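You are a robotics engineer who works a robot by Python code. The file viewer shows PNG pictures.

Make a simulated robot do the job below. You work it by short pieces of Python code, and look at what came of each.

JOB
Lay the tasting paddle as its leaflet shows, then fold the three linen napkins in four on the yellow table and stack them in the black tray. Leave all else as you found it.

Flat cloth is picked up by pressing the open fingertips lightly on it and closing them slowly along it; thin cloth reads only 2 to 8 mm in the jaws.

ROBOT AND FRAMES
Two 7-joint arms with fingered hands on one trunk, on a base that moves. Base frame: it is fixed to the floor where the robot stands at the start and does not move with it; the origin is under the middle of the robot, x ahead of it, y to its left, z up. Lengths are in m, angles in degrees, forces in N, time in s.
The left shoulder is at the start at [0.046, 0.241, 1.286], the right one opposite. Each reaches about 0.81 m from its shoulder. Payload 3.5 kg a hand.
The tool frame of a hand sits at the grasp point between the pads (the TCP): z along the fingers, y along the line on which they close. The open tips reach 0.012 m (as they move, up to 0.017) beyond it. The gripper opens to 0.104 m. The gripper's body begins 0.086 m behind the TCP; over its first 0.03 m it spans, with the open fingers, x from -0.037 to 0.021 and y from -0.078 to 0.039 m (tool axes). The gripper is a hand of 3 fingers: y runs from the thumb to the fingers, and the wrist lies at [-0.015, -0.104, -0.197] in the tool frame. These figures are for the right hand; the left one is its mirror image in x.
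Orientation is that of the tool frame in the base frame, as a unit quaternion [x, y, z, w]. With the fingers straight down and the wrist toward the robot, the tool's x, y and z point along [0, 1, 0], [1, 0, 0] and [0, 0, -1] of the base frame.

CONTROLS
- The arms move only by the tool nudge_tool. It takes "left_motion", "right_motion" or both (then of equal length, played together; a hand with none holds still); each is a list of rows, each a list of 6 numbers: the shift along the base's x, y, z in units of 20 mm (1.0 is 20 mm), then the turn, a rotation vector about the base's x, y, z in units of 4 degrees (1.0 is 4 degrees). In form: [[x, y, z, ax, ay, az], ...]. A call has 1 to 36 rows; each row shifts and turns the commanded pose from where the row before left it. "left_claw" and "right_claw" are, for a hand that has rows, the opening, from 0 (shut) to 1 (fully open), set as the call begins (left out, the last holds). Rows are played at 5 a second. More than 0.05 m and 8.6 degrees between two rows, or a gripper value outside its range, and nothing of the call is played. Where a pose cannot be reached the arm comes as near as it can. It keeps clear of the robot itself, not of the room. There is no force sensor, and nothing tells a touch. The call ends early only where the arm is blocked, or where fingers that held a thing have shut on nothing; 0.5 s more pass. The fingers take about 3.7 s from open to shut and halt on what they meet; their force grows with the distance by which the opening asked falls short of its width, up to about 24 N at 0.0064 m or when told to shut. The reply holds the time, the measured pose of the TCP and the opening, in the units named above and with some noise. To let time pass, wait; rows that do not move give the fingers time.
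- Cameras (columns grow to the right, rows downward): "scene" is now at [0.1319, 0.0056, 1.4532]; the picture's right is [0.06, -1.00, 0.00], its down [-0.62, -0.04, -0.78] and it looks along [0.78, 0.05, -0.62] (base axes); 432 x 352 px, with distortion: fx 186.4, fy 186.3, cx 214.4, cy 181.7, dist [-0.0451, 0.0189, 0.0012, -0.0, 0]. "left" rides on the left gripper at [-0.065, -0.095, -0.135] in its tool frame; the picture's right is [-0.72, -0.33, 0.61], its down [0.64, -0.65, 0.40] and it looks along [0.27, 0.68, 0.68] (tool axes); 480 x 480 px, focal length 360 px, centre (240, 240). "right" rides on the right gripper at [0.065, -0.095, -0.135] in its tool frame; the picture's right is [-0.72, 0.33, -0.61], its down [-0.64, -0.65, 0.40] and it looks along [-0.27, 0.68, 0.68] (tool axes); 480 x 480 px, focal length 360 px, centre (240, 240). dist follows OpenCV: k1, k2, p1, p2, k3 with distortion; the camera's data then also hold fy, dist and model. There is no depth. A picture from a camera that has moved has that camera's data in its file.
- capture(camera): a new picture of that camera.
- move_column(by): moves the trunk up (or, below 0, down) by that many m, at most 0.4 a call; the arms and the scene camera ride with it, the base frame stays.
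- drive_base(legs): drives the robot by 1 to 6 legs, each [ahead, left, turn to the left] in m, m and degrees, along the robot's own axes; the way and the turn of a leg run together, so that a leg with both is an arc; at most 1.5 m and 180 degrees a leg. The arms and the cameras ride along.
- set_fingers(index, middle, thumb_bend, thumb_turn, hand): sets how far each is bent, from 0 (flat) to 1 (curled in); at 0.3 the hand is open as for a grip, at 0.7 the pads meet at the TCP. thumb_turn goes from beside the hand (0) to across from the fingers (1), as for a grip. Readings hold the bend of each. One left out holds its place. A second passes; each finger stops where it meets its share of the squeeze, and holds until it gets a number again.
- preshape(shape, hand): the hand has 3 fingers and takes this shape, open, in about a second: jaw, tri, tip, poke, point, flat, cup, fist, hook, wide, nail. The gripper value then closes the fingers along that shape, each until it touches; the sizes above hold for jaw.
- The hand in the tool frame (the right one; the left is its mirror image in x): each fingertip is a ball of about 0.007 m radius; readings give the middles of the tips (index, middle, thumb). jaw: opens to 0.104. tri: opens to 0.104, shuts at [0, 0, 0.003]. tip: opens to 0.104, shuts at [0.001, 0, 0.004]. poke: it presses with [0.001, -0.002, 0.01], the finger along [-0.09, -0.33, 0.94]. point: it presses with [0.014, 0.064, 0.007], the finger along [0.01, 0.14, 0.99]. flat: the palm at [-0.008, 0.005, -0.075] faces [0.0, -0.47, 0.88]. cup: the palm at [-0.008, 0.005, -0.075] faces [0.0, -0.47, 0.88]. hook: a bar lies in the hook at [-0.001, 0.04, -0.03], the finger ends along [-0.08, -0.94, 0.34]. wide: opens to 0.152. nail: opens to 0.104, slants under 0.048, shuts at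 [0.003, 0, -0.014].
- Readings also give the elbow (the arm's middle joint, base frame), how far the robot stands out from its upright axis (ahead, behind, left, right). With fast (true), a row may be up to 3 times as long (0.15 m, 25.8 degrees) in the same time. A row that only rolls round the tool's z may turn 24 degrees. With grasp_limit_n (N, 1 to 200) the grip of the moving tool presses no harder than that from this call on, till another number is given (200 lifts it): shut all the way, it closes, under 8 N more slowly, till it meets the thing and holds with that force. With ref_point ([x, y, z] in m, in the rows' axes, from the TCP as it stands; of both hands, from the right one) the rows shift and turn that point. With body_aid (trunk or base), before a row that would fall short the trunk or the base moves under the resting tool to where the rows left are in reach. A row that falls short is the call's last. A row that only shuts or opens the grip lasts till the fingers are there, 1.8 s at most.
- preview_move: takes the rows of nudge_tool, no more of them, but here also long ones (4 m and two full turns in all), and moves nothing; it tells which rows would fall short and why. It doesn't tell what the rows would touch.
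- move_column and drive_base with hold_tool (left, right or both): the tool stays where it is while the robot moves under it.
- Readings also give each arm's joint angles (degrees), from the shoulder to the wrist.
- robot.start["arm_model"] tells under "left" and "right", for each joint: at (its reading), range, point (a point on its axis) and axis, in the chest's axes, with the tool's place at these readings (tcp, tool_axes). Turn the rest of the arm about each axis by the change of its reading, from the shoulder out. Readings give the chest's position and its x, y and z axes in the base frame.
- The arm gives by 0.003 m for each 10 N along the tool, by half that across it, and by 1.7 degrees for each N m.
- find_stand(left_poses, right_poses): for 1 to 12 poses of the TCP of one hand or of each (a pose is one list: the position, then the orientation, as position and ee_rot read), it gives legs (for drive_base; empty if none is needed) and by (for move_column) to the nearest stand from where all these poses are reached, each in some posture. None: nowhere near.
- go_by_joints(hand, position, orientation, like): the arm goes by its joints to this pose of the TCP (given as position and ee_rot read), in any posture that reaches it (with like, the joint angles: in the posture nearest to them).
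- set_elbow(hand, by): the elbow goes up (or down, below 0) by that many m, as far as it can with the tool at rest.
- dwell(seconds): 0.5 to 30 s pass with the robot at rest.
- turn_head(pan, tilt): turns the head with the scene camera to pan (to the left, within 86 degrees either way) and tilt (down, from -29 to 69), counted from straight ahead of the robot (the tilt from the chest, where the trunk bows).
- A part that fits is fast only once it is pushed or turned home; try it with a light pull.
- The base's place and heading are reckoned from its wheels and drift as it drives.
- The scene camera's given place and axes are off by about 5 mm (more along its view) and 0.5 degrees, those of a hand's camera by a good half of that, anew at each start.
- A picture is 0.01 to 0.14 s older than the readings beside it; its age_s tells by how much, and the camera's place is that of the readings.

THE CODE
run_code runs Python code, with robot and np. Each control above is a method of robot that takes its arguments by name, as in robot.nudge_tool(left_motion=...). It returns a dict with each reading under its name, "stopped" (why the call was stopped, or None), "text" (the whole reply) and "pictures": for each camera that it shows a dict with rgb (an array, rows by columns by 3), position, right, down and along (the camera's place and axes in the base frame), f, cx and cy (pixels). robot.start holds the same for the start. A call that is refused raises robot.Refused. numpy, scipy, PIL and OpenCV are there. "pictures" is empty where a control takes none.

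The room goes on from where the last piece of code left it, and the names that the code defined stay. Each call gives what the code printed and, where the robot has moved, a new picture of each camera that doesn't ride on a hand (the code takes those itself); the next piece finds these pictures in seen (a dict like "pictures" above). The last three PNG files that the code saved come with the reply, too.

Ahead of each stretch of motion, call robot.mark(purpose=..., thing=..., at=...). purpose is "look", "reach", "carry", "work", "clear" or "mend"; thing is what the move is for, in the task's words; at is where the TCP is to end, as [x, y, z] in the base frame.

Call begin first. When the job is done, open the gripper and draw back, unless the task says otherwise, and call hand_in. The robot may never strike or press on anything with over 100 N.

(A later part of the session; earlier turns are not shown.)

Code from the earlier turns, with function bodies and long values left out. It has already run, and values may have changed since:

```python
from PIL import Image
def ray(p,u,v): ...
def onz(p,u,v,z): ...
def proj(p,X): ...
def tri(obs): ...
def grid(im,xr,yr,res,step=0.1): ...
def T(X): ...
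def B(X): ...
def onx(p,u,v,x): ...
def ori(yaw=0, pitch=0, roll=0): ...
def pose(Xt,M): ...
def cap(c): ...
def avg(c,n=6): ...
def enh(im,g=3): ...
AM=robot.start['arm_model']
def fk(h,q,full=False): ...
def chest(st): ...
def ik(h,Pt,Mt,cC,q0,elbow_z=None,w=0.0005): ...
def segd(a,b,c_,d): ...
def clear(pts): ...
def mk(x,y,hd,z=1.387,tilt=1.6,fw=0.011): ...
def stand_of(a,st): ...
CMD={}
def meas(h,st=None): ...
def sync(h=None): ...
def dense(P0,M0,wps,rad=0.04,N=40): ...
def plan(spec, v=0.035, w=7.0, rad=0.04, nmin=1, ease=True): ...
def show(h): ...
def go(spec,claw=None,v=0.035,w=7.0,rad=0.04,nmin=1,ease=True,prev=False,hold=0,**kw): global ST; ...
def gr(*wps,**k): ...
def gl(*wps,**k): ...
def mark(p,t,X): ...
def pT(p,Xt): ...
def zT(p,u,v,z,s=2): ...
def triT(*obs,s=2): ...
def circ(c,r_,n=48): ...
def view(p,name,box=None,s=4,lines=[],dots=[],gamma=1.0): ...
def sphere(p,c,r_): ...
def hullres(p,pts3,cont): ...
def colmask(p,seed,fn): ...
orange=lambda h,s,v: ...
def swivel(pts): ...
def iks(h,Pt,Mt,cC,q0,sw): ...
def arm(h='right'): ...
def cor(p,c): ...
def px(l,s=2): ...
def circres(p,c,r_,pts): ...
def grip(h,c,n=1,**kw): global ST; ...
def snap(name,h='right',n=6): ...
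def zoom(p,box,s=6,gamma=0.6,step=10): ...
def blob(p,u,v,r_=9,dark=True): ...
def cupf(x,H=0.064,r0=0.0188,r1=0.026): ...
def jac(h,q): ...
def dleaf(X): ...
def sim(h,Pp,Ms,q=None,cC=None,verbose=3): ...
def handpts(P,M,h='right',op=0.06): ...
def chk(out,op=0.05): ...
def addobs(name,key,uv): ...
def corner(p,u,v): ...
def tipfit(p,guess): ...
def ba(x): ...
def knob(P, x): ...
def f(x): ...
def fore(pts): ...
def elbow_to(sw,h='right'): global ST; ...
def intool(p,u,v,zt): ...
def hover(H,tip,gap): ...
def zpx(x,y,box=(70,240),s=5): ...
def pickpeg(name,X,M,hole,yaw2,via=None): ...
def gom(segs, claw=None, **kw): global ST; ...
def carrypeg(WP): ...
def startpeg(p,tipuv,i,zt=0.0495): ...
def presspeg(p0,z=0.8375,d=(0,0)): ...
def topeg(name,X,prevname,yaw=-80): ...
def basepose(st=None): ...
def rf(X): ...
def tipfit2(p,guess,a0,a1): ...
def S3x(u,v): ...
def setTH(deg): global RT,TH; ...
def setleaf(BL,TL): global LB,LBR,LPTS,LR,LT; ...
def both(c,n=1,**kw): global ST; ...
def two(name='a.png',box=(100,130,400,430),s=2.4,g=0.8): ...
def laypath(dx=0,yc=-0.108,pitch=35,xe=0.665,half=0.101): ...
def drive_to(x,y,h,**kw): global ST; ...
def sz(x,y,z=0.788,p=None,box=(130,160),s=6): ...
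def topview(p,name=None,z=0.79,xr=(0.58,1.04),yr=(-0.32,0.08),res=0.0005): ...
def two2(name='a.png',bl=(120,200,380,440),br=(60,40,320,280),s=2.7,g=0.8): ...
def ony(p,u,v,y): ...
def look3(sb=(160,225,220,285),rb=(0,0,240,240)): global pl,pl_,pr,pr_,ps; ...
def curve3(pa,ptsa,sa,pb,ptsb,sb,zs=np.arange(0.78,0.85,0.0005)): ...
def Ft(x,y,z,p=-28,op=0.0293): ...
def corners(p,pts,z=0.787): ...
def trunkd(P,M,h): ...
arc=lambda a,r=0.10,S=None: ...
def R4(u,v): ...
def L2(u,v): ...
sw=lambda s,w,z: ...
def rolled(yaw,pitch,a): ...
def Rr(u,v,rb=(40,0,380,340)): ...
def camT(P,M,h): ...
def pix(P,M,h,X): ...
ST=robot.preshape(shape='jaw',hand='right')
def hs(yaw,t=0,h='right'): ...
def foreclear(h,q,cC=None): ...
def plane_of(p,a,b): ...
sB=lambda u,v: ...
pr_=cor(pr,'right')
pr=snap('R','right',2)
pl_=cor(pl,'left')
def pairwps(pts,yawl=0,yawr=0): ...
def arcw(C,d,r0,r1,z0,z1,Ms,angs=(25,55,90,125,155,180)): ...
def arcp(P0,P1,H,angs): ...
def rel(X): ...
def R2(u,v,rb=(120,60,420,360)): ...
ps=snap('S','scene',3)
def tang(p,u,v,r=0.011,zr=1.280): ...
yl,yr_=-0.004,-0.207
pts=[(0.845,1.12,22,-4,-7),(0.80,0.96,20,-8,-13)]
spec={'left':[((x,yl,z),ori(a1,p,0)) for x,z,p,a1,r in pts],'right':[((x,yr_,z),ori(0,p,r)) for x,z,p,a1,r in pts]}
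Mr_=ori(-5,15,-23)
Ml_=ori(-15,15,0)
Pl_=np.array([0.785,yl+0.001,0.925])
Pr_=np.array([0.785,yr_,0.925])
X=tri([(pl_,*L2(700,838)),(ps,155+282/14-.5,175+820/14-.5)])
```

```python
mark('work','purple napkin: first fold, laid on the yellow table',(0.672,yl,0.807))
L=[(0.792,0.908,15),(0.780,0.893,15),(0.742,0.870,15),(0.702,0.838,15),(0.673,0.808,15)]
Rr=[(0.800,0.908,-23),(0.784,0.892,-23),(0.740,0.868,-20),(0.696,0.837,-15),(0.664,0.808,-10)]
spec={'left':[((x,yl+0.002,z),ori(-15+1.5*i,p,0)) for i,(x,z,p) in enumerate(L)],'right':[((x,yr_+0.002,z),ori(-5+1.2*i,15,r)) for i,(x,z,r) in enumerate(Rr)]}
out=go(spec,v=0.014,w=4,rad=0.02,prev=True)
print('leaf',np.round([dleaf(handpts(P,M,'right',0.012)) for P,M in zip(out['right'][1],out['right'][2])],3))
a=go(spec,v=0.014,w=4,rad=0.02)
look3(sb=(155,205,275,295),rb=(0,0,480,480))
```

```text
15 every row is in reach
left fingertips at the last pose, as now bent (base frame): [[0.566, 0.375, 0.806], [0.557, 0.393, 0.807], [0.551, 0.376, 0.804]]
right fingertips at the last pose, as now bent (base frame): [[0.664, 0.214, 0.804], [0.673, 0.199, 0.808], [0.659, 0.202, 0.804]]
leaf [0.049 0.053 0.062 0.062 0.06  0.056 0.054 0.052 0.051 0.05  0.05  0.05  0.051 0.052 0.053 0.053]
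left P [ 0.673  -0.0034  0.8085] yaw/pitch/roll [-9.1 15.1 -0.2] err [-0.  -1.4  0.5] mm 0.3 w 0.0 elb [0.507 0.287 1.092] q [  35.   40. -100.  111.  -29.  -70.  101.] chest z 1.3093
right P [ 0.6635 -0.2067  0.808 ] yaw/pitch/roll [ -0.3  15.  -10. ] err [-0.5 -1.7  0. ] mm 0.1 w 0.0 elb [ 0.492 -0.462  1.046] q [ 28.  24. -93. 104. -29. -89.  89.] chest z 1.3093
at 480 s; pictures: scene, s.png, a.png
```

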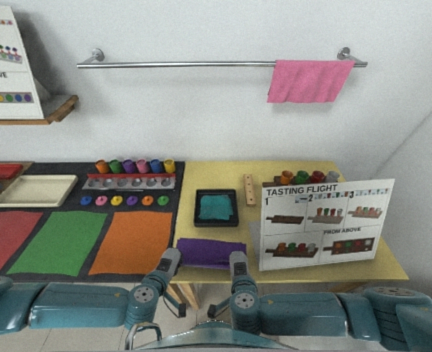

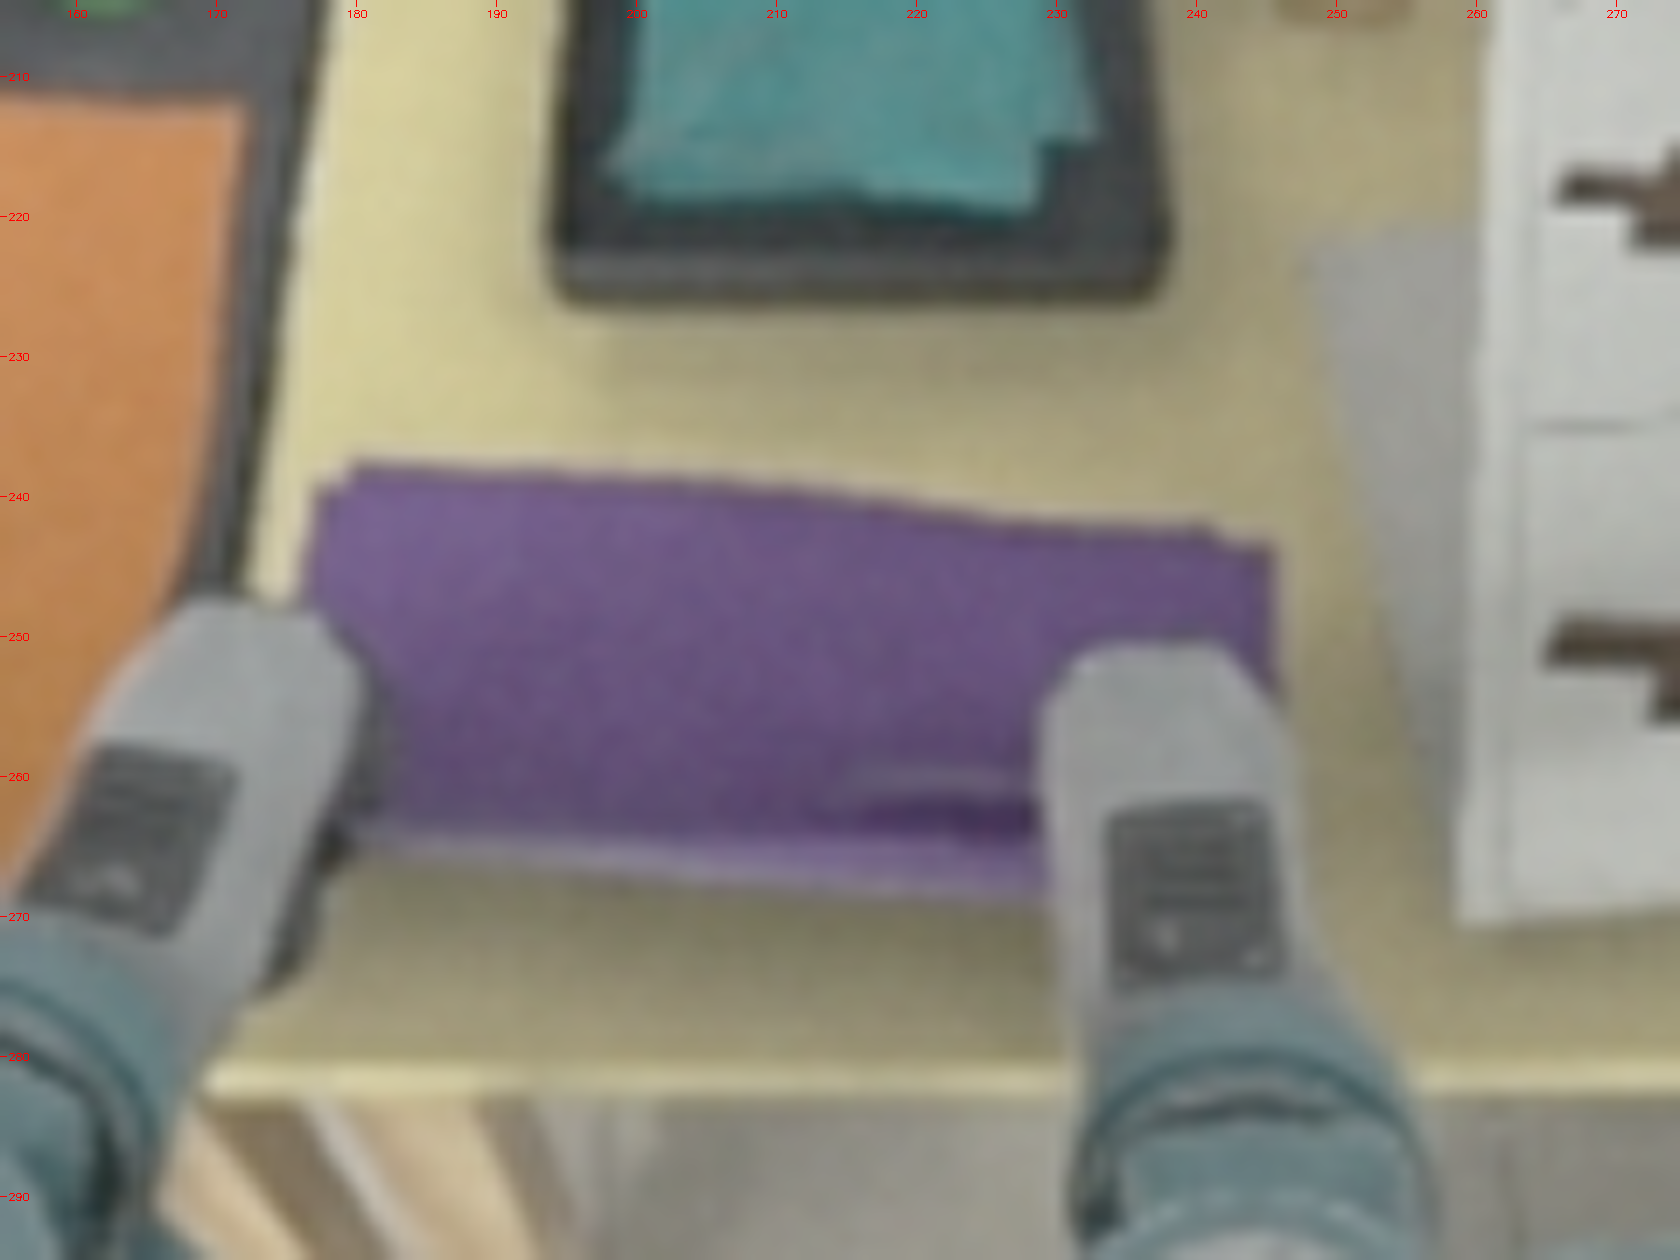

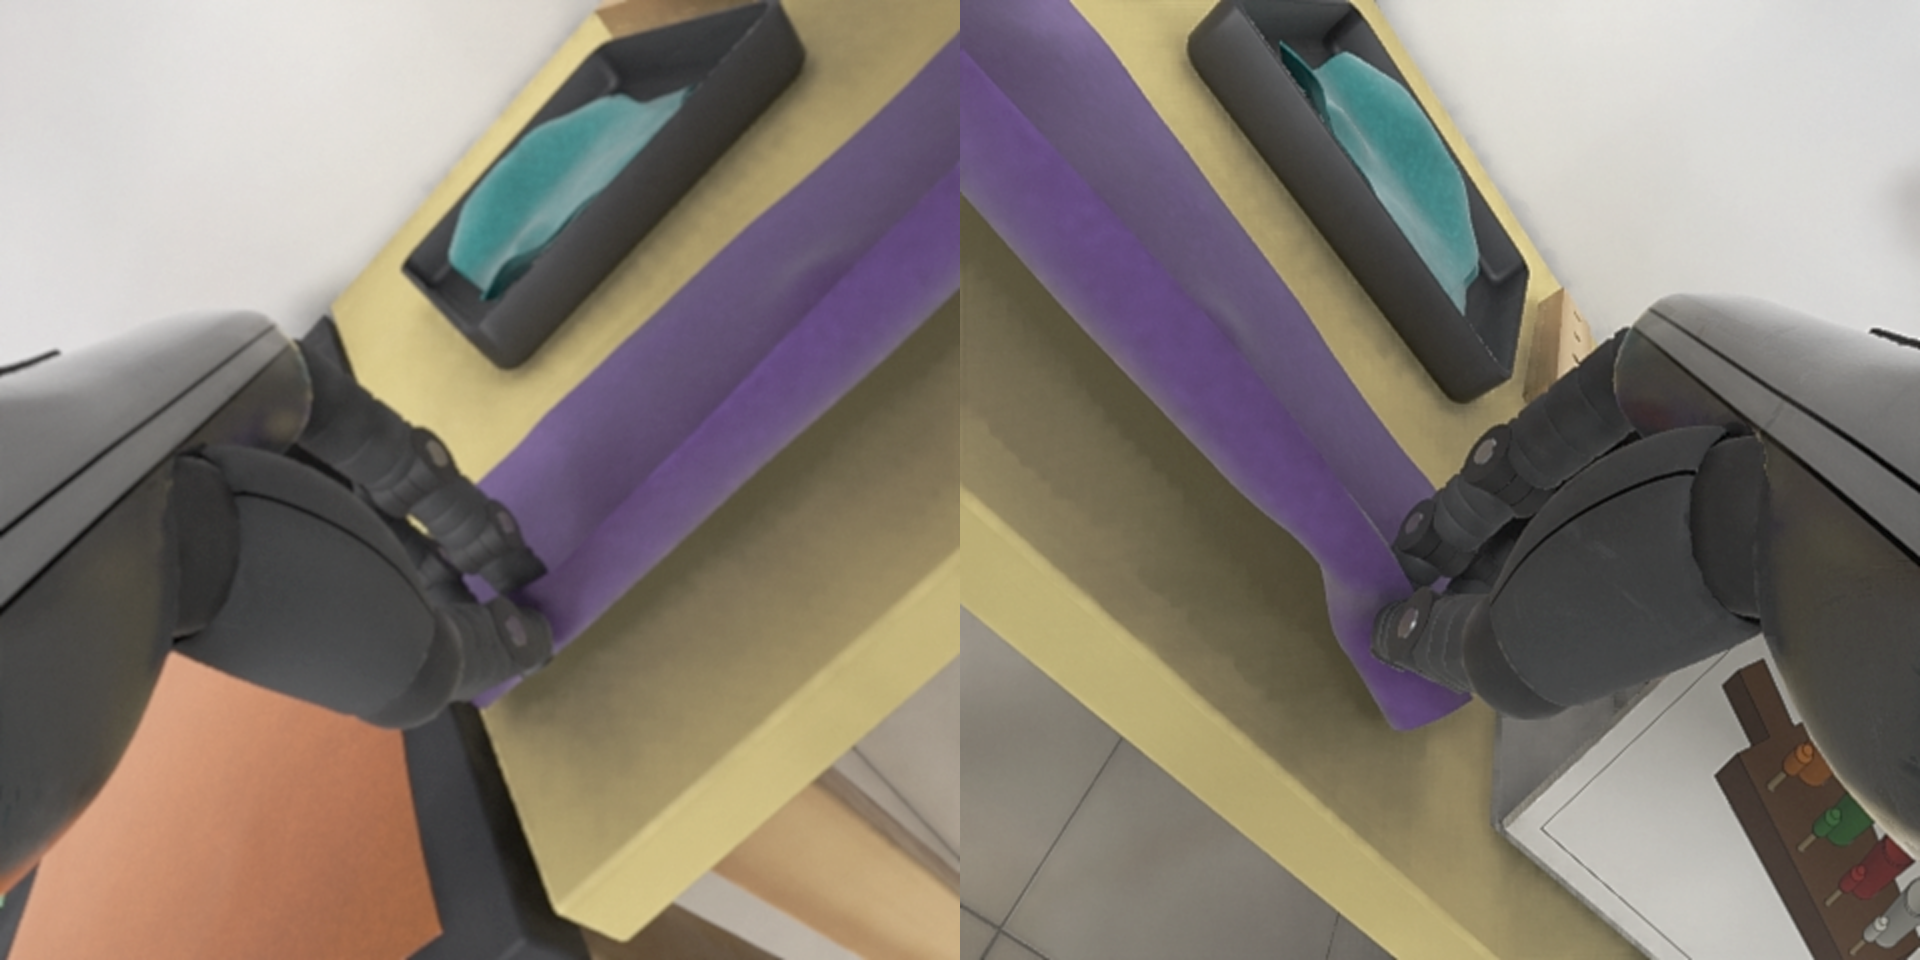

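```python
Pl,Ml=CMD['left'];Pr,Mr=CMD['right']
mark('clear','purple napkin',Pl+[-0.018,0,0.04])
a=gom([({'left':[(Pl+[-0.013,0,0.001],Ml)],'right':[(Pr+[-0.013,0,0.001],Mr)]},dict(v=0.0027,ease=False)),
       ({'left':[(Pl+[-0.02,0,0.012],Ml),(Pl+[-0.012,-0.003,0.045],ori(-14,12,0))],'right':[(Pr+[-0.02,0,0.012],Mr),(Pr+[-0.018,0,0.045],ori(6,12,-10))]},dict(v=0.012,rad=0.01,ease=False))],claw=0.25)
mark('reach','purple napkin: right end, for the second fold',(0.745,-0.215,0.791))
a=go({'left':[(np.array([0.70,-0.03,0.875]),ori(-40,6,0)),(np.array([0.755,-0.12,0.875]),ori(-85,2,0))],'right':[(np.array([0.645,-0.208,0.865]),ori(35,8,-9)),(np.array([0.65,-0.21,0.855]),ori(70,4,-8))]},claw={'left':0.42,'right':0.32},v=0.025,w=7.5,rad=0.03)
look3(sb=(155,205,275,295),rb=(0,0,480,480))
```

```text
left P [ 0.6608 -0.006   0.853 ] yaw/pitch/roll [-14.   11.9   0.2] err [-0.2 -1.  -0. ] mm 0.2 w 0.0246 elb [0.516 0.307 1.115] q [  40.   44. -100.  123.  -21.  -71.   92.] chest z 1.3097
right P [ 0.6467 -0.2061  0.8529] yaw/pitch/roll [ 6.1 12.  -9.7] err [ 0.7 -1.1 -0.1] mm 0.3 w 0.0251 elb [ 0.499 -0.485  1.06 ] q [ 30.  29. -93. 118. -24. -92.  81.] chest z 1.3097
left P [ 0.7551 -0.1212  0.8748] yaw/pitch/roll [-85.    2.1   0.1] err [ 0.1 -1.2 -0.2] mm 0.1 w 0.0424 elb [0.681 0.136 1.294] q [  95.    7. -146.   84.   33.    9.   57.] chest z 1.3096
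right P [ 0.6504 -0.2113  0.8547] yaw/pitch/roll [70.   4.2 -8. ] err [ 0.4 -1.3 -0.3] mm 0.2 w 0.0313 elb [ 0.568 -0.56   1.182] q [  63.   45. -114.  118.   10.  -31.   40.] chest z 1.3096
at 486 s; pictures: scene, s.png, a.png
```

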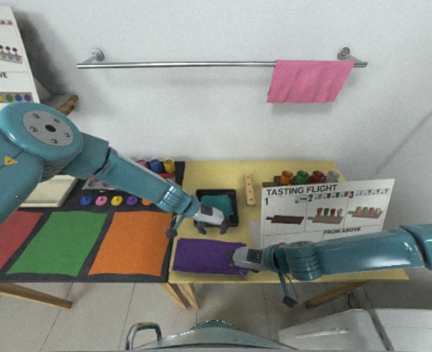

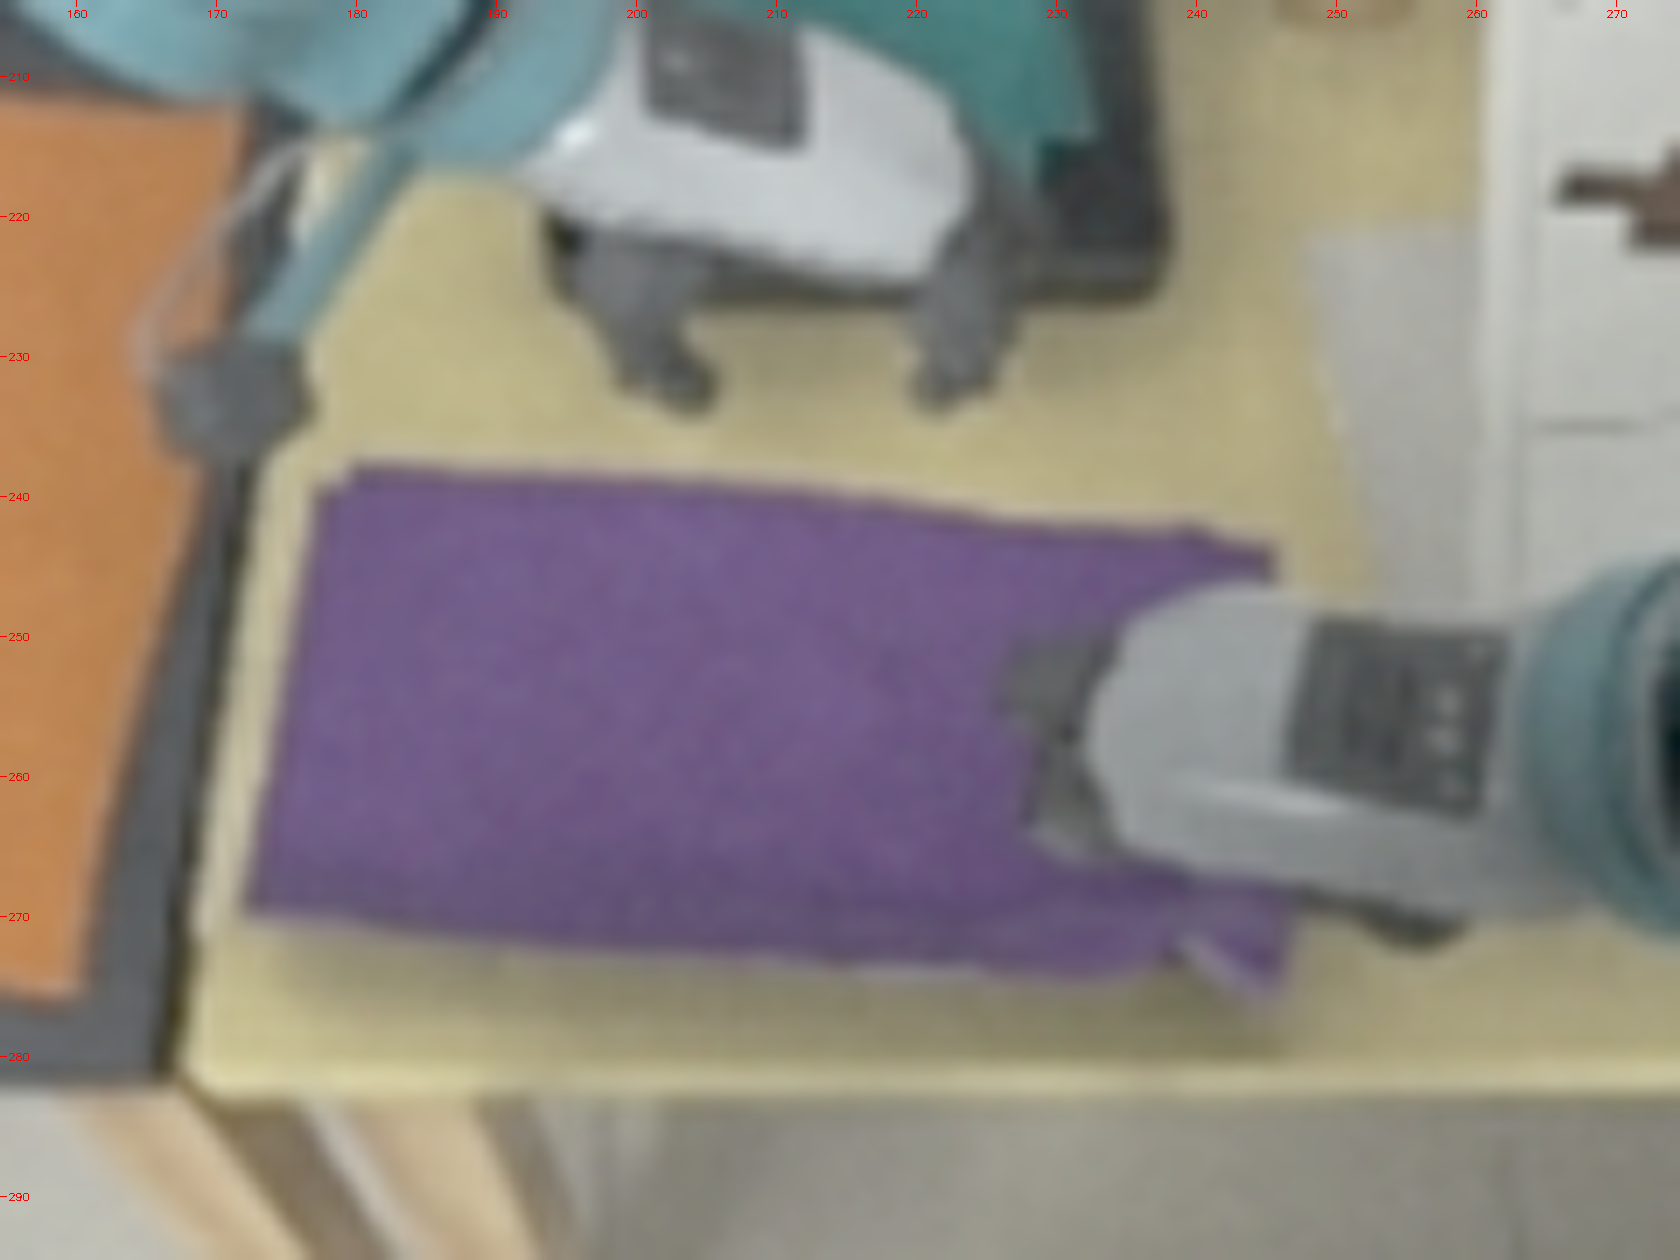

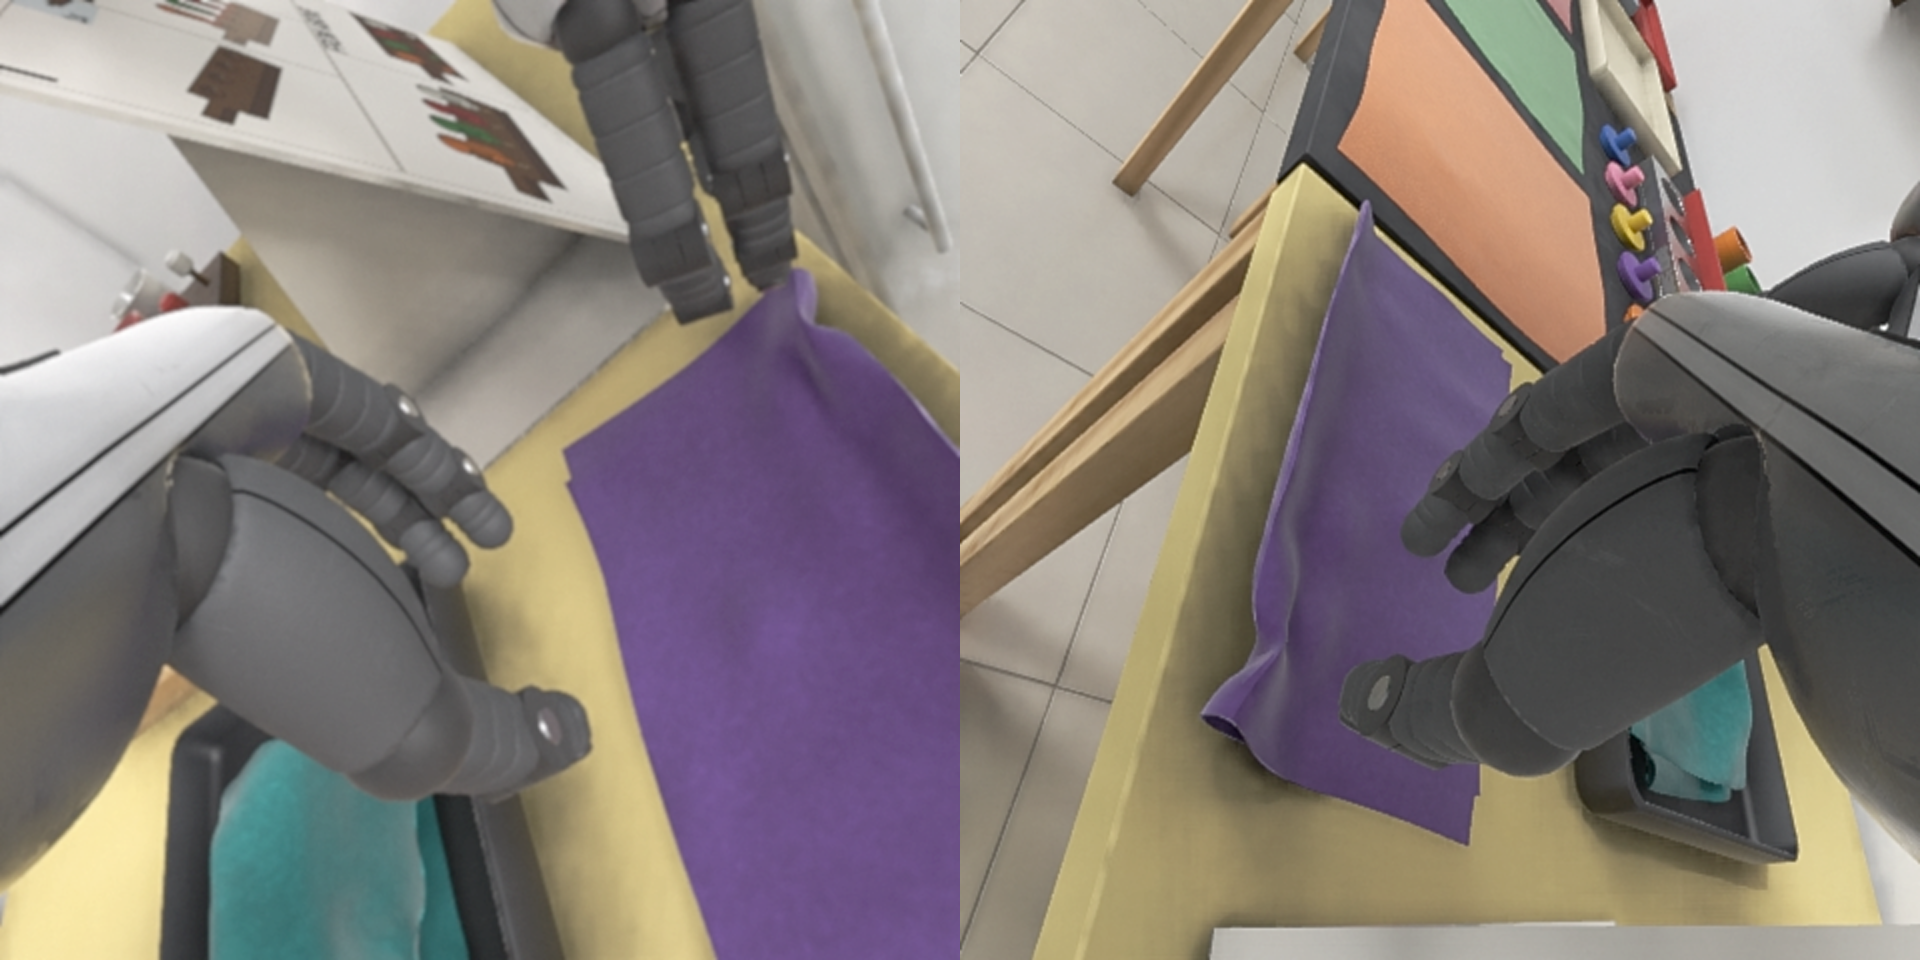

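```python
corners(pl_,{'BRtop':(564,452),'BRbot':(567,485),'e1':(640,395),'e2':(720,340),'back':(660,780),'back2':(718,958)},0.786)
corners(pr_,{'BRtop':(1469-960,846),'BRbot':(1480-960,795),'e1':(1370-960,806),'e2':(1280-960,778),'BL1':(1511-960,363),'BL2':(1502-960,349)},0.786)
X=tri([(pl_,*L2(803,270)),(pr_,*L2(1203-960,714))]);print('FR tube tip',T(X[0]).round(4),X[1])
corners(pr_,{'FR bottom':(1243-960,740),'dent':(1255-960,650),'t1':(1255-960,590),'t2':(1300-960,420),'FL':(1366-960,201)},0.793)
for nm,(u,v) in {'FL':(245,912),'BL1':(350,465),'BL2':(316,488),'BRt':(1275,545),'BRb':(1205,527),'Fm':(760,958),'FR':(1275,1000)}.items():
    print(nm,T(onz(ps,155+u/14-0.5,205+v/14-0.5,0.787)).round(4))
Image.fromarray(np.hstack([view(pr,None,(230,150,310,230),8,gamma=0.7),view(pr,None,(110,300,270,460),4,gamma=0.7)])).save('b.png')
print(AM['left']['range'])
```

```text
BRtop [ 0.7511 -0.2373  0.786 ]
BRbot [ 0.7562 -0.2212  0.786 ]
e1 [ 0.7114 -0.2368  0.786 ]
e2 [ 0.6743 -0.2341  0.786 ]
back [ 0.7691 -0.1012  0.786 ]
back2 [ 0.7736 -0.0546  0.786 ]
BRtop [ 0.7485 -0.2468  0.786 ]
BRbot [ 0.754 -0.229  0.786]
e1 [ 0.7004 -0.2415  0.786 ]
e2 [ 0.6648 -0.2398  0.786 ]
BL1 [0.7758 0.0065 0.786 ]
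BL2 [0.7677 0.0115 0.786 ]
FR tube tip [ 0.6356 -0.2307  0.7907] [0.002, 0.002]
FR bottom [ 0.6459 -0.2343  0.793 ]
dent [ 0.644  -0.2091  0.793 ]
t1 [ 0.64   -0.1914  0.793 ]
t2 [ 0.6436 -0.1228  0.793 ]
FL [0.6553 0.0205 0.793 ]
FL [0.6554 0.0212 0.787 ]
BL1 [0.7724 0.0087 0.787 ]
BL2 [0.7658 0.0172 0.787 ]
BRt [ 0.7477 -0.2426  0.787 ]
BRb [ 0.753  -0.2242  0.787 ]
Fm [ 0.6442 -0.1054  0.787 ]
FR [ 0.6335 -0.2294  0.787 ]
[[-66.0, 170.0], [-23.0, 147.0], [-147.0, 147.0], [2.0, 144.0], [-164.0, 164.0], [-115.0, 115.0], [-172.0, 172.0]]
at 486 s; pictures: b.png
```

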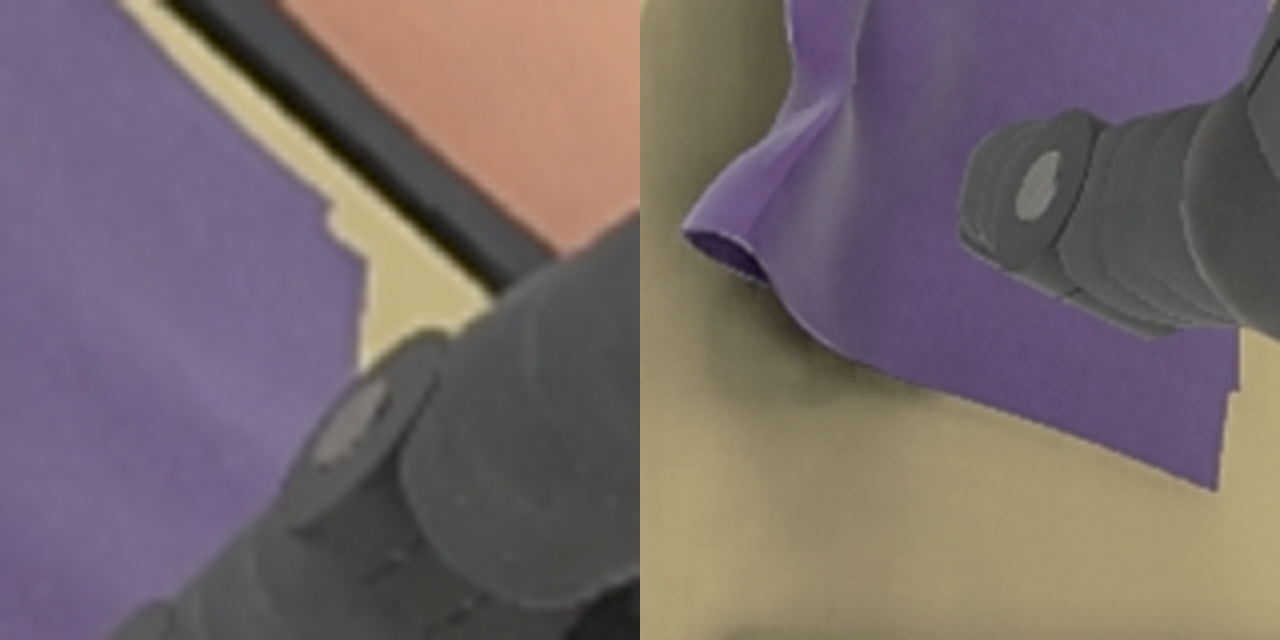

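```python
Mlg=ori(-93,-0.5,0);Plg=np.array([0.7375,-0.2148,0.7909])
Mrg=ori(80,4,-9);Prg=np.array([0.6545,-0.2205,0.7932])
wl=[(Plg+[0.004,0.025,0.04],ori(-91,3,0)),(Plg+[0,0.002,0.016],ori(-93,1,0))]
wr=[(Prg+[-0.002,0.004,0.04],ori(76,4,-9)),(Prg+[0,0,0.016],Mrg)]
AL=arcp((0.739,-0.190,0.795),(0.752,-0.045,0.806),0.066,(20,45,70,90,115,140,160,180))
AR=arcp((0.657,-0.207,0.800),(0.664,0.003,0.807),0.084,(20,45,70,90,115,140,160,180))
ML=[ori(-93,p,0) for p in (0,1,2,3,6,9,12,14)];MR=[ori(y,p,-9) for y,p in ((80,4),(80,3),(81,3),(81,2),(82,1),(83,0),(84,-1),(84,-2))]
out=go({'left':wl+[(Plg,Mlg)]+list(zip(AL,ML)),'right':wr+[(Prg,Mrg)]+list(zip(AR,MR))},v=0.02,w=7,rad=0.005,prev=True)
for h in out:
    print(h); q=sim(h,out[h][1],out[h][2],verbose=3)
    print(np.round([dleaf(handpts(P,M,h,0.04 if h=='left' else 0.03)) for P,M in zip(out[h][1],out[h][2])],3)[:12])
print('hh',np.round([np.linalg.norm(handpts(a,b,'left',0.03)[:,None]-handpts(c,d_,'right',0.03)[None],axis=2).min() for a,b,c,d_ in zip(out['left'][1],out['left'][2],out['right'][1],out['right'][2])],3))
```

```text
23 every row is in reach
left fingertips at the last pose, as now bent (base frame): [[0.656, 0.36, 0.81], [0.67, 0.369, 0.81], [0.631, 0.412, 0.797]]
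right fingertips at the last pose, as now bent (base frame): [[0.531, 0.396, 0.801], [0.545, 0.404, 0.804], [0.558, 0.357, 0.805]]
left
0 [ 0.755 -0.12   0.875] [  95.    7. -146.   85.   33.    9.   57.] err 0.000 sw -140 elb [0.68 0.14 1.29] leaf: fore 0.266 hand 0.157 cam 0.262
3 [ 0.747 -0.163  0.848] [  90.   -1. -147.   75.   33.   12.   58.] err 0.000 sw -140 elb [0.68 0.1  1.27] leaf: fore 0.223 hand 0.120 cam 0.224
6 [ 0.738 -0.209  0.811] [  82.  -11. -147.   60.   25.   17.   68.] err 0.029 sw -137 elb [0.66 0.04 1.23] leaf: fore 0.160 hand 0.088 cam 0.178
9 [ 0.739 -0.185  0.819] [  84.   -7. -147.   65.   13.   15.   76.] err 0.001 sw -138 elb [0.67 0.07 1.24] leaf: fore 0.189 hand 0.105 cam 0.198
12 [ 0.742 -0.156  0.852] [  90.    1. -145.   76.   13.   14.   73.] err 0.000 sw -137 elb [0.68 0.1  1.27] leaf: fore 0.225 hand 0.124 cam 0.232
15 [ 0.746 -0.117  0.866] [  92.    9. -143.   81.   11.   15.   69.] err 0.000 sw -136 elb [0.68 0.15 1.28] leaf: fore 0.268 hand 0.160 cam 0.273
18 [ 0.749 -0.077  0.857] [  88.   18. -140.   80.    8.   20.   62.] err 0.000 sw -132 elb [0.67 0.19 1.26] leaf: fore 0.319 hand 0.201 cam 0.317
21 [ 0.752 -0.049  0.825] [  78.   23. -134.   71.    8.   29.   54.] err 0.000 sw -128 elb [0.65 0.22 1.21] leaf: fore 0.362 hand 0.234 cam 0.351
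23 [ 0.752 -0.045  0.806] [  73.   23. -132.   65.    8.   33.   51.] err 0.000 sw -127 elb [0.64 0.21 1.19] leaf: fore 0.371 hand 0.241 cam 0.358
[0.102 0.093 0.078 0.062 0.046 0.032 0.022 0.022 0.031 0.041 0.048 0.057]
right
0 [ 0.65  -0.21   0.855] [  63.   45. -114.  118.   10.  -31.   40.] err 0.000 sw 98 elb [ 0.57 -0.56  1.18] leaf: fore 0.189 hand 0.078 cam 0.200
3 [ 0.652 -0.214  0.842] [  64.   44. -116.  115.   10.  -26.   38.] err 0.000 sw 101 elb [ 0.57 -0.56  1.18] leaf: fore 0.176 hand 0.070 cam 0.188
6 [ 0.654 -0.22   0.814] [  64.   42. -119.  107.   10.  -18.   34.] err 0.000 sw 106 elb [ 0.58 -0.55  1.18] leaf: fore 0.150 hand 0.054 cam 0.165
9 [ 0.657 -0.2    0.83 ] [  67.   39. -120.  109.   13.  -20.   35.] err 0.000 sw 104 elb [ 0.59 -0.54  1.19] leaf: fore 0.155 hand 0.072 cam 0.170
12 [ 0.659 -0.158  0.871] [  74.   33. -120.  114.   20.  -29.   36.] err 0.000 sw 101 elb [ 0.62 -0.51  1.21] leaf: fore 0.176 hand 0.117 cam 0.193
15 [ 0.661 -0.101  0.887] [  76.   23. -118.  112.   26.  -35.   38.] err 0.000 sw 98 elb [ 0.65 -0.46  1.21] leaf: fore 0.192 hand 0.165 cam 0.217
18 [ 0.662 -0.043  0.873] [  74.   10. -118.  101.   30.  -35.   38.] err 0.000 sw 96 elb [ 0.66 -0.39  1.2 ] leaf: fore 0.194 hand 0.204 cam 0.238
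21 [ 0.664 -0.002  0.831] [  70.   -0. -120.   86.   34.  -31.   35.] err 0.000 sw 96 elb [ 0.65 -0.34  1.18] leaf: fore 0.190 hand 0.225 cam 0.251
23 [0.664 0.003 0.807] [  67.   -3. -122.   80.   34.  -29.   34.] err 0.000 sw 96 elb [ 0.64 -0.32  1.16] leaf: fore 0.188 hand 0.224 cam 0.249
[0.044 0.042 0.039 0.035 0.032 0.028 0.025 0.028 0.035 0.045 0.058 0.072]
hh [0.063 0.056 0.048 0.044 0.047 0.054 0.047 0.042 0.045 0.048 0.046 0.043 0.041 0.038 0.036 0.035 0.036 0.036 0.038 0.04  0.041 0.042 0.043 0.043]
at 486 s; pictures: scene
```

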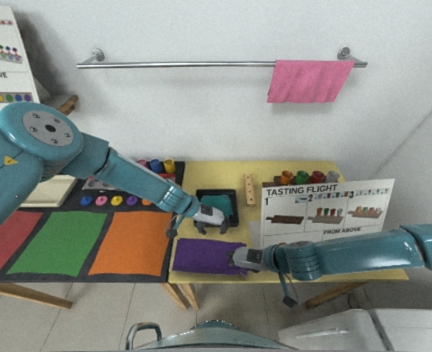

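```python
a=go({'left':wl,'right':wr},claw={'left':0.55,'right':0.32},v=0.018,w=7,rad=0.02)
look3(sb=(160,215,280,295),rb=(0,0,480,480))
for h in ('left','right'):
    Pm,Mm=meas(h)[:2];print([(Pm+Mm@np.array(x)).round(4) for x in ST[h+'_fingertips']])
```

```text
left P [ 0.7375 -0.2147  0.8073] yaw/pitch/roll [-93.    1.1   0.1] err [ 0.  -1.9  0.4] mm 0.1 w 0.0551 elb [0.657 0.045 1.214] q [  79.  -11. -146.   57.    9.   17.   80.] chest z 1.3104
right P [ 0.6549 -0.2216  0.8089] yaw/pitch/roll [80.1  4.  -9.1] err [ 0.4 -1.1 -0.3] mm 0.1 w 0.0313 elb [ 0.579 -0.546  1.178] q [  64.   42. -120.  106.   10.  -16.   34.] chest z 1.3104
[array([ 0.7299, -0.2501,  0.8039]), array([ 0.7466, -0.2509,  0.804 ]), array([ 0.7392, -0.1788,  0.8034])]
[array([ 0.6534, -0.198 ,  0.8064]), array([ 0.6698, -0.2003,  0.8077]), array([ 0.6516, -0.2451,  0.8045])]
at 488 s; pictures: scene, s.png, a.png
```

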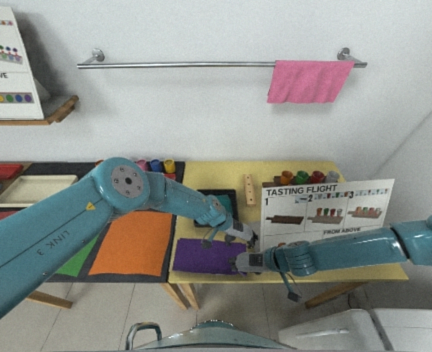

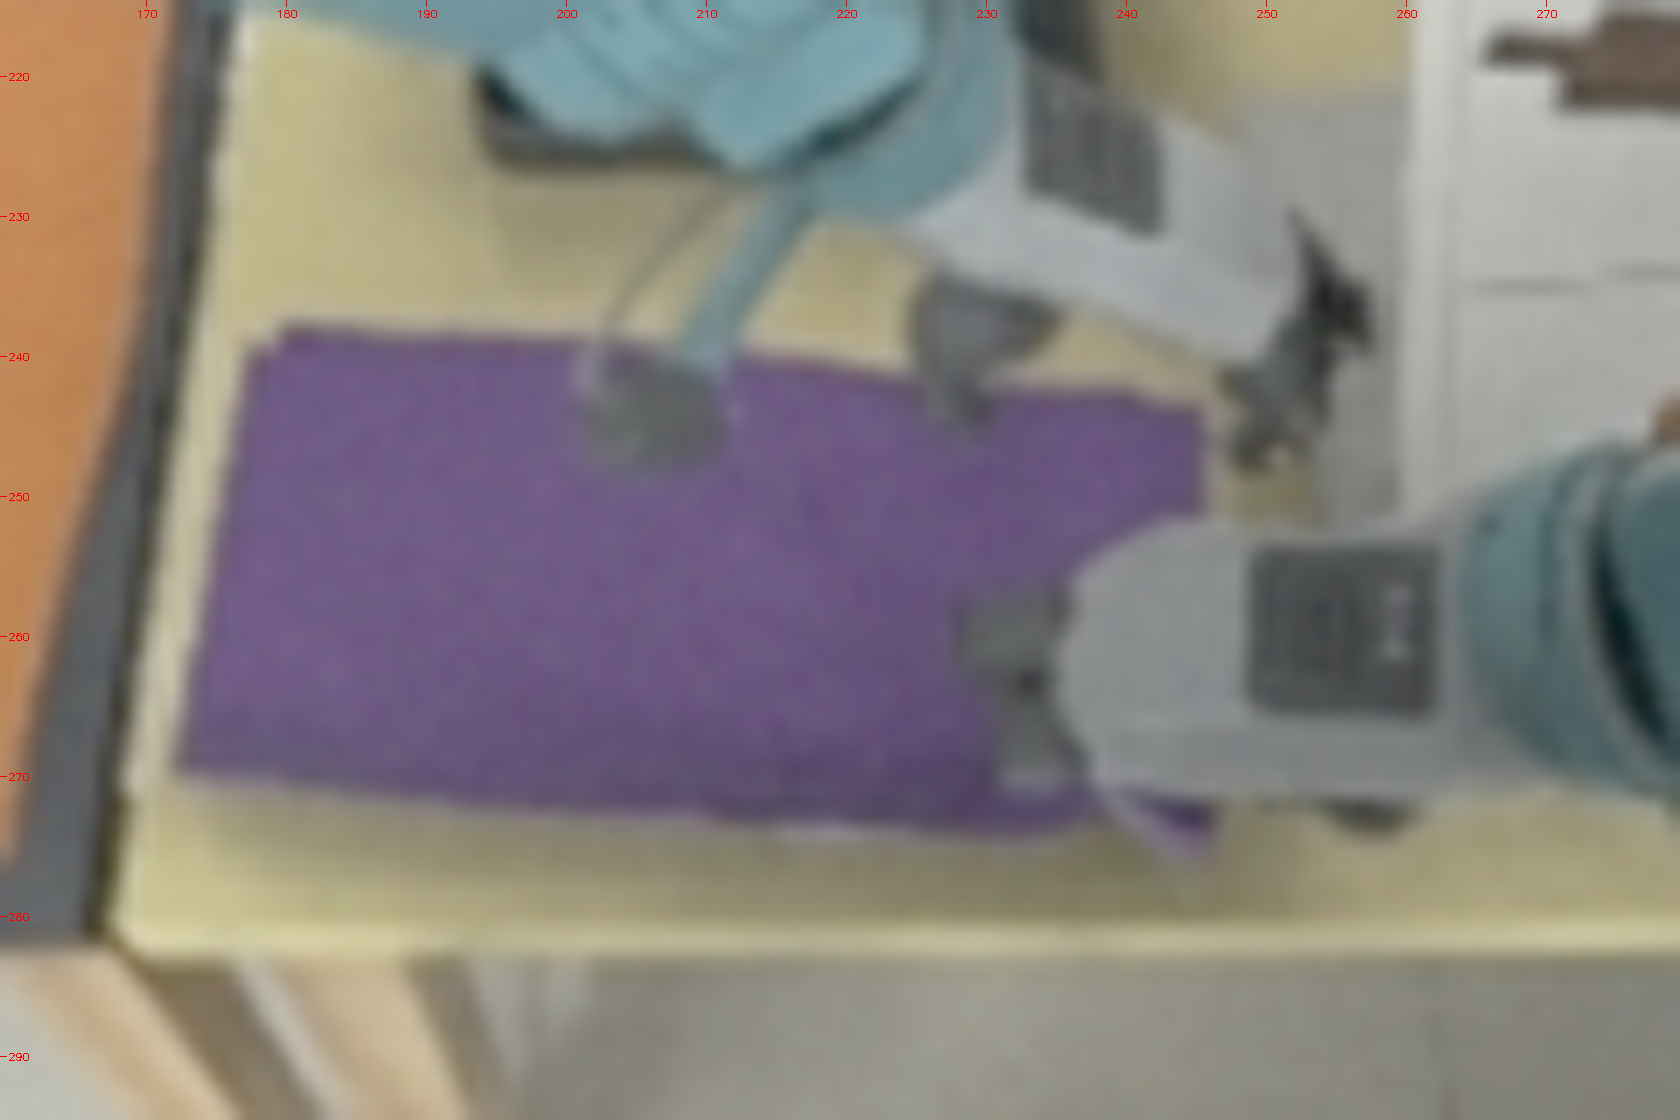

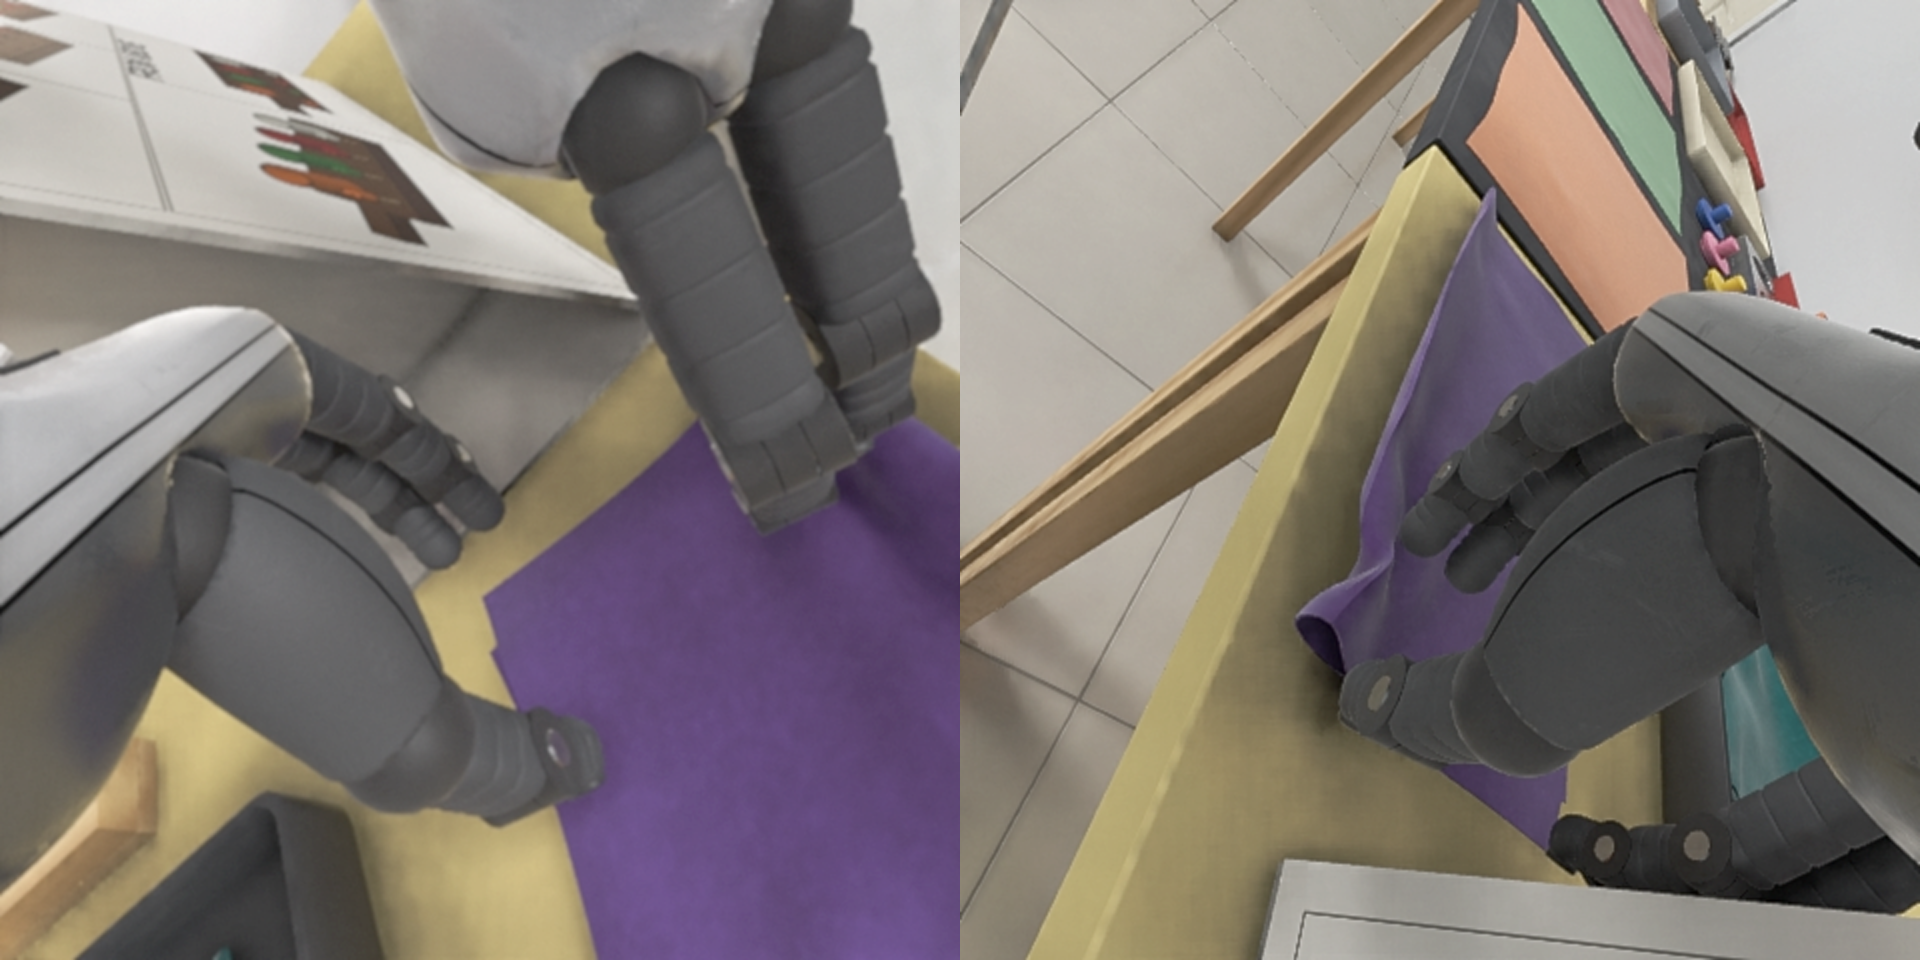

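```python
corners(pl_,{'BRtop':(484,598),'BRbot':(492,651),'e1':(600,505),'e2':(698,420)},0.784)
corners(pr_,{'e':(1440-960,770),'e2':(1550-960,850),'FRb':(1342-960,675)},0.784)
Plg=np.array([0.7385,-0.2160,0.7889]);Prg=np.array([0.6545,-0.2215,0.7931])
a=go({'left':[(Plg+[0,0,0.006],Mlg),(Plg,Mlg)],'right':[(Prg+[0,0,0.006],Mrg),(Prg,Mrg)]},v=0.006,rad=0.003)
for h in ('left','right'):
    Pm,Mm=meas(h)[:2];print([(Pm+Mm@np.array(x)).round(4) for x in ST[h+'_fingertips']])
```

```text
BRtop [ 0.7506 -0.2415  0.784 ]
BRbot [ 0.7555 -0.2255  0.784 ]
e1 [ 0.7068 -0.2384  0.784 ]
e2 [ 0.6724 -0.2376  0.784 ]
e [ 0.6957 -0.2418  0.784 ]
e2 [ 0.7486 -0.2457  0.784 ]
FRb [ 0.6551 -0.2333  0.784 ]
left P [ 0.7391 -0.2182  0.7914] yaw/pitch/roll [-93.   -0.4  -0. ] err [ 0.6 -2.2  2.5] mm 0.1 w 0.0567 elb [0.648 0.035 1.196] q [  75.  -13. -146.   50.    2.   20.   86.] chest z 1.3097
right P [ 0.6551 -0.222   0.7944] yaw/pitch/roll [80.2  4.  -9.2] err [ 0.6 -0.5  1.3] mm 0.3 w 0.0319 elb [ 0.576 -0.541  1.168] q [  62.   41. -119.  103.    9.  -15.   34.] chest z 1.3097
[array([ 0.732 , -0.253 ,  0.7883]), array([ 0.7482, -0.2543,  0.7872]), array([ 0.7419, -0.1805,  0.789 ])]
[array([ 0.6536, -0.1984,  0.7919]), array([ 0.67  , -0.2006,  0.7932]), array([ 0.6512, -0.2459,  0.7893])]
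at 490 s; pictures: scene
```

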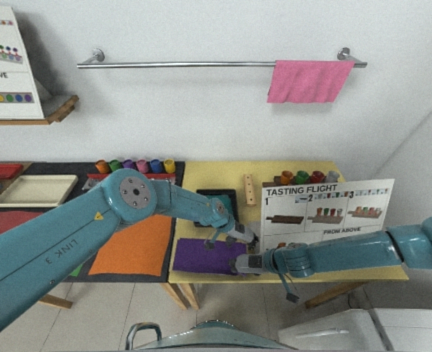

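```python
yl_=Mlg[:,1].copy();yl_[2]=0;yr2=Mrg[:,1].copy();yr2[2]=0
a=gom([({'left':[(Plg-0.013*yl_,Mlg)],'right':[(Prg+0.012*yr2,Mrg)]},dict(v=0.0027,ease=False)),
       ({'left':[(Plg-0.025*yl_,Mlg)],'right':[(Prg+0.012*yr2+[0,0,0.0005],Mrg)]},dict(v=0.0027,ease=False)),
       ({'left':[(Plg-0.025*yl_+[0,0,0.0003],Mlg)],'right':[(Prg+0.012*yr2+[0,0,0.001],Mrg)]},dict(v=0.0027,nmin=2,ease=False))],claw=0,grasp_limit_n=15)
look3(sb=(160,215,280,295),rb=(120,120,480,480))
for h in ('left','right'):
    Pm,Mm=meas(h)[:2];print([(Pm+Mm@np.array(x)).round(4) for x in ST[h+'_fingertips']])
```

```text
left P [ 0.7393 -0.1936  0.792 ] yaw/pitch/roll [-92.9  -0.6   0. ] err [-0.5 -2.5  2.8] mm 0.1 w 0.0 elb [0.654 0.074 1.189] q [  74.   -4. -135.   56.  -26.   19.  102.] chest z 1.3097
right P [ 0.6572 -0.2108  0.7936] yaw/pitch/roll [80.1  4.  -9.1] err [ 0.7 -1.1 -0.5] mm 0.1 w 0.0 elb [ 0.58  -0.533  1.164] q [  61.   39. -118.  102.   10.  -16.   34.] chest z 1.3097
[array([ 0.7325, -0.197 ,  0.787 ]), array([ 0.7496, -0.1953,  0.7885]), array([ 0.7399, -0.1825,  0.7887])]
[array([ 0.6512, -0.2094,  0.7885]), array([ 0.6687, -0.2119,  0.7918]), array([ 0.6587, -0.2149,  0.7912])]
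at 493 s; pictures: scene, s.png, a.png
```

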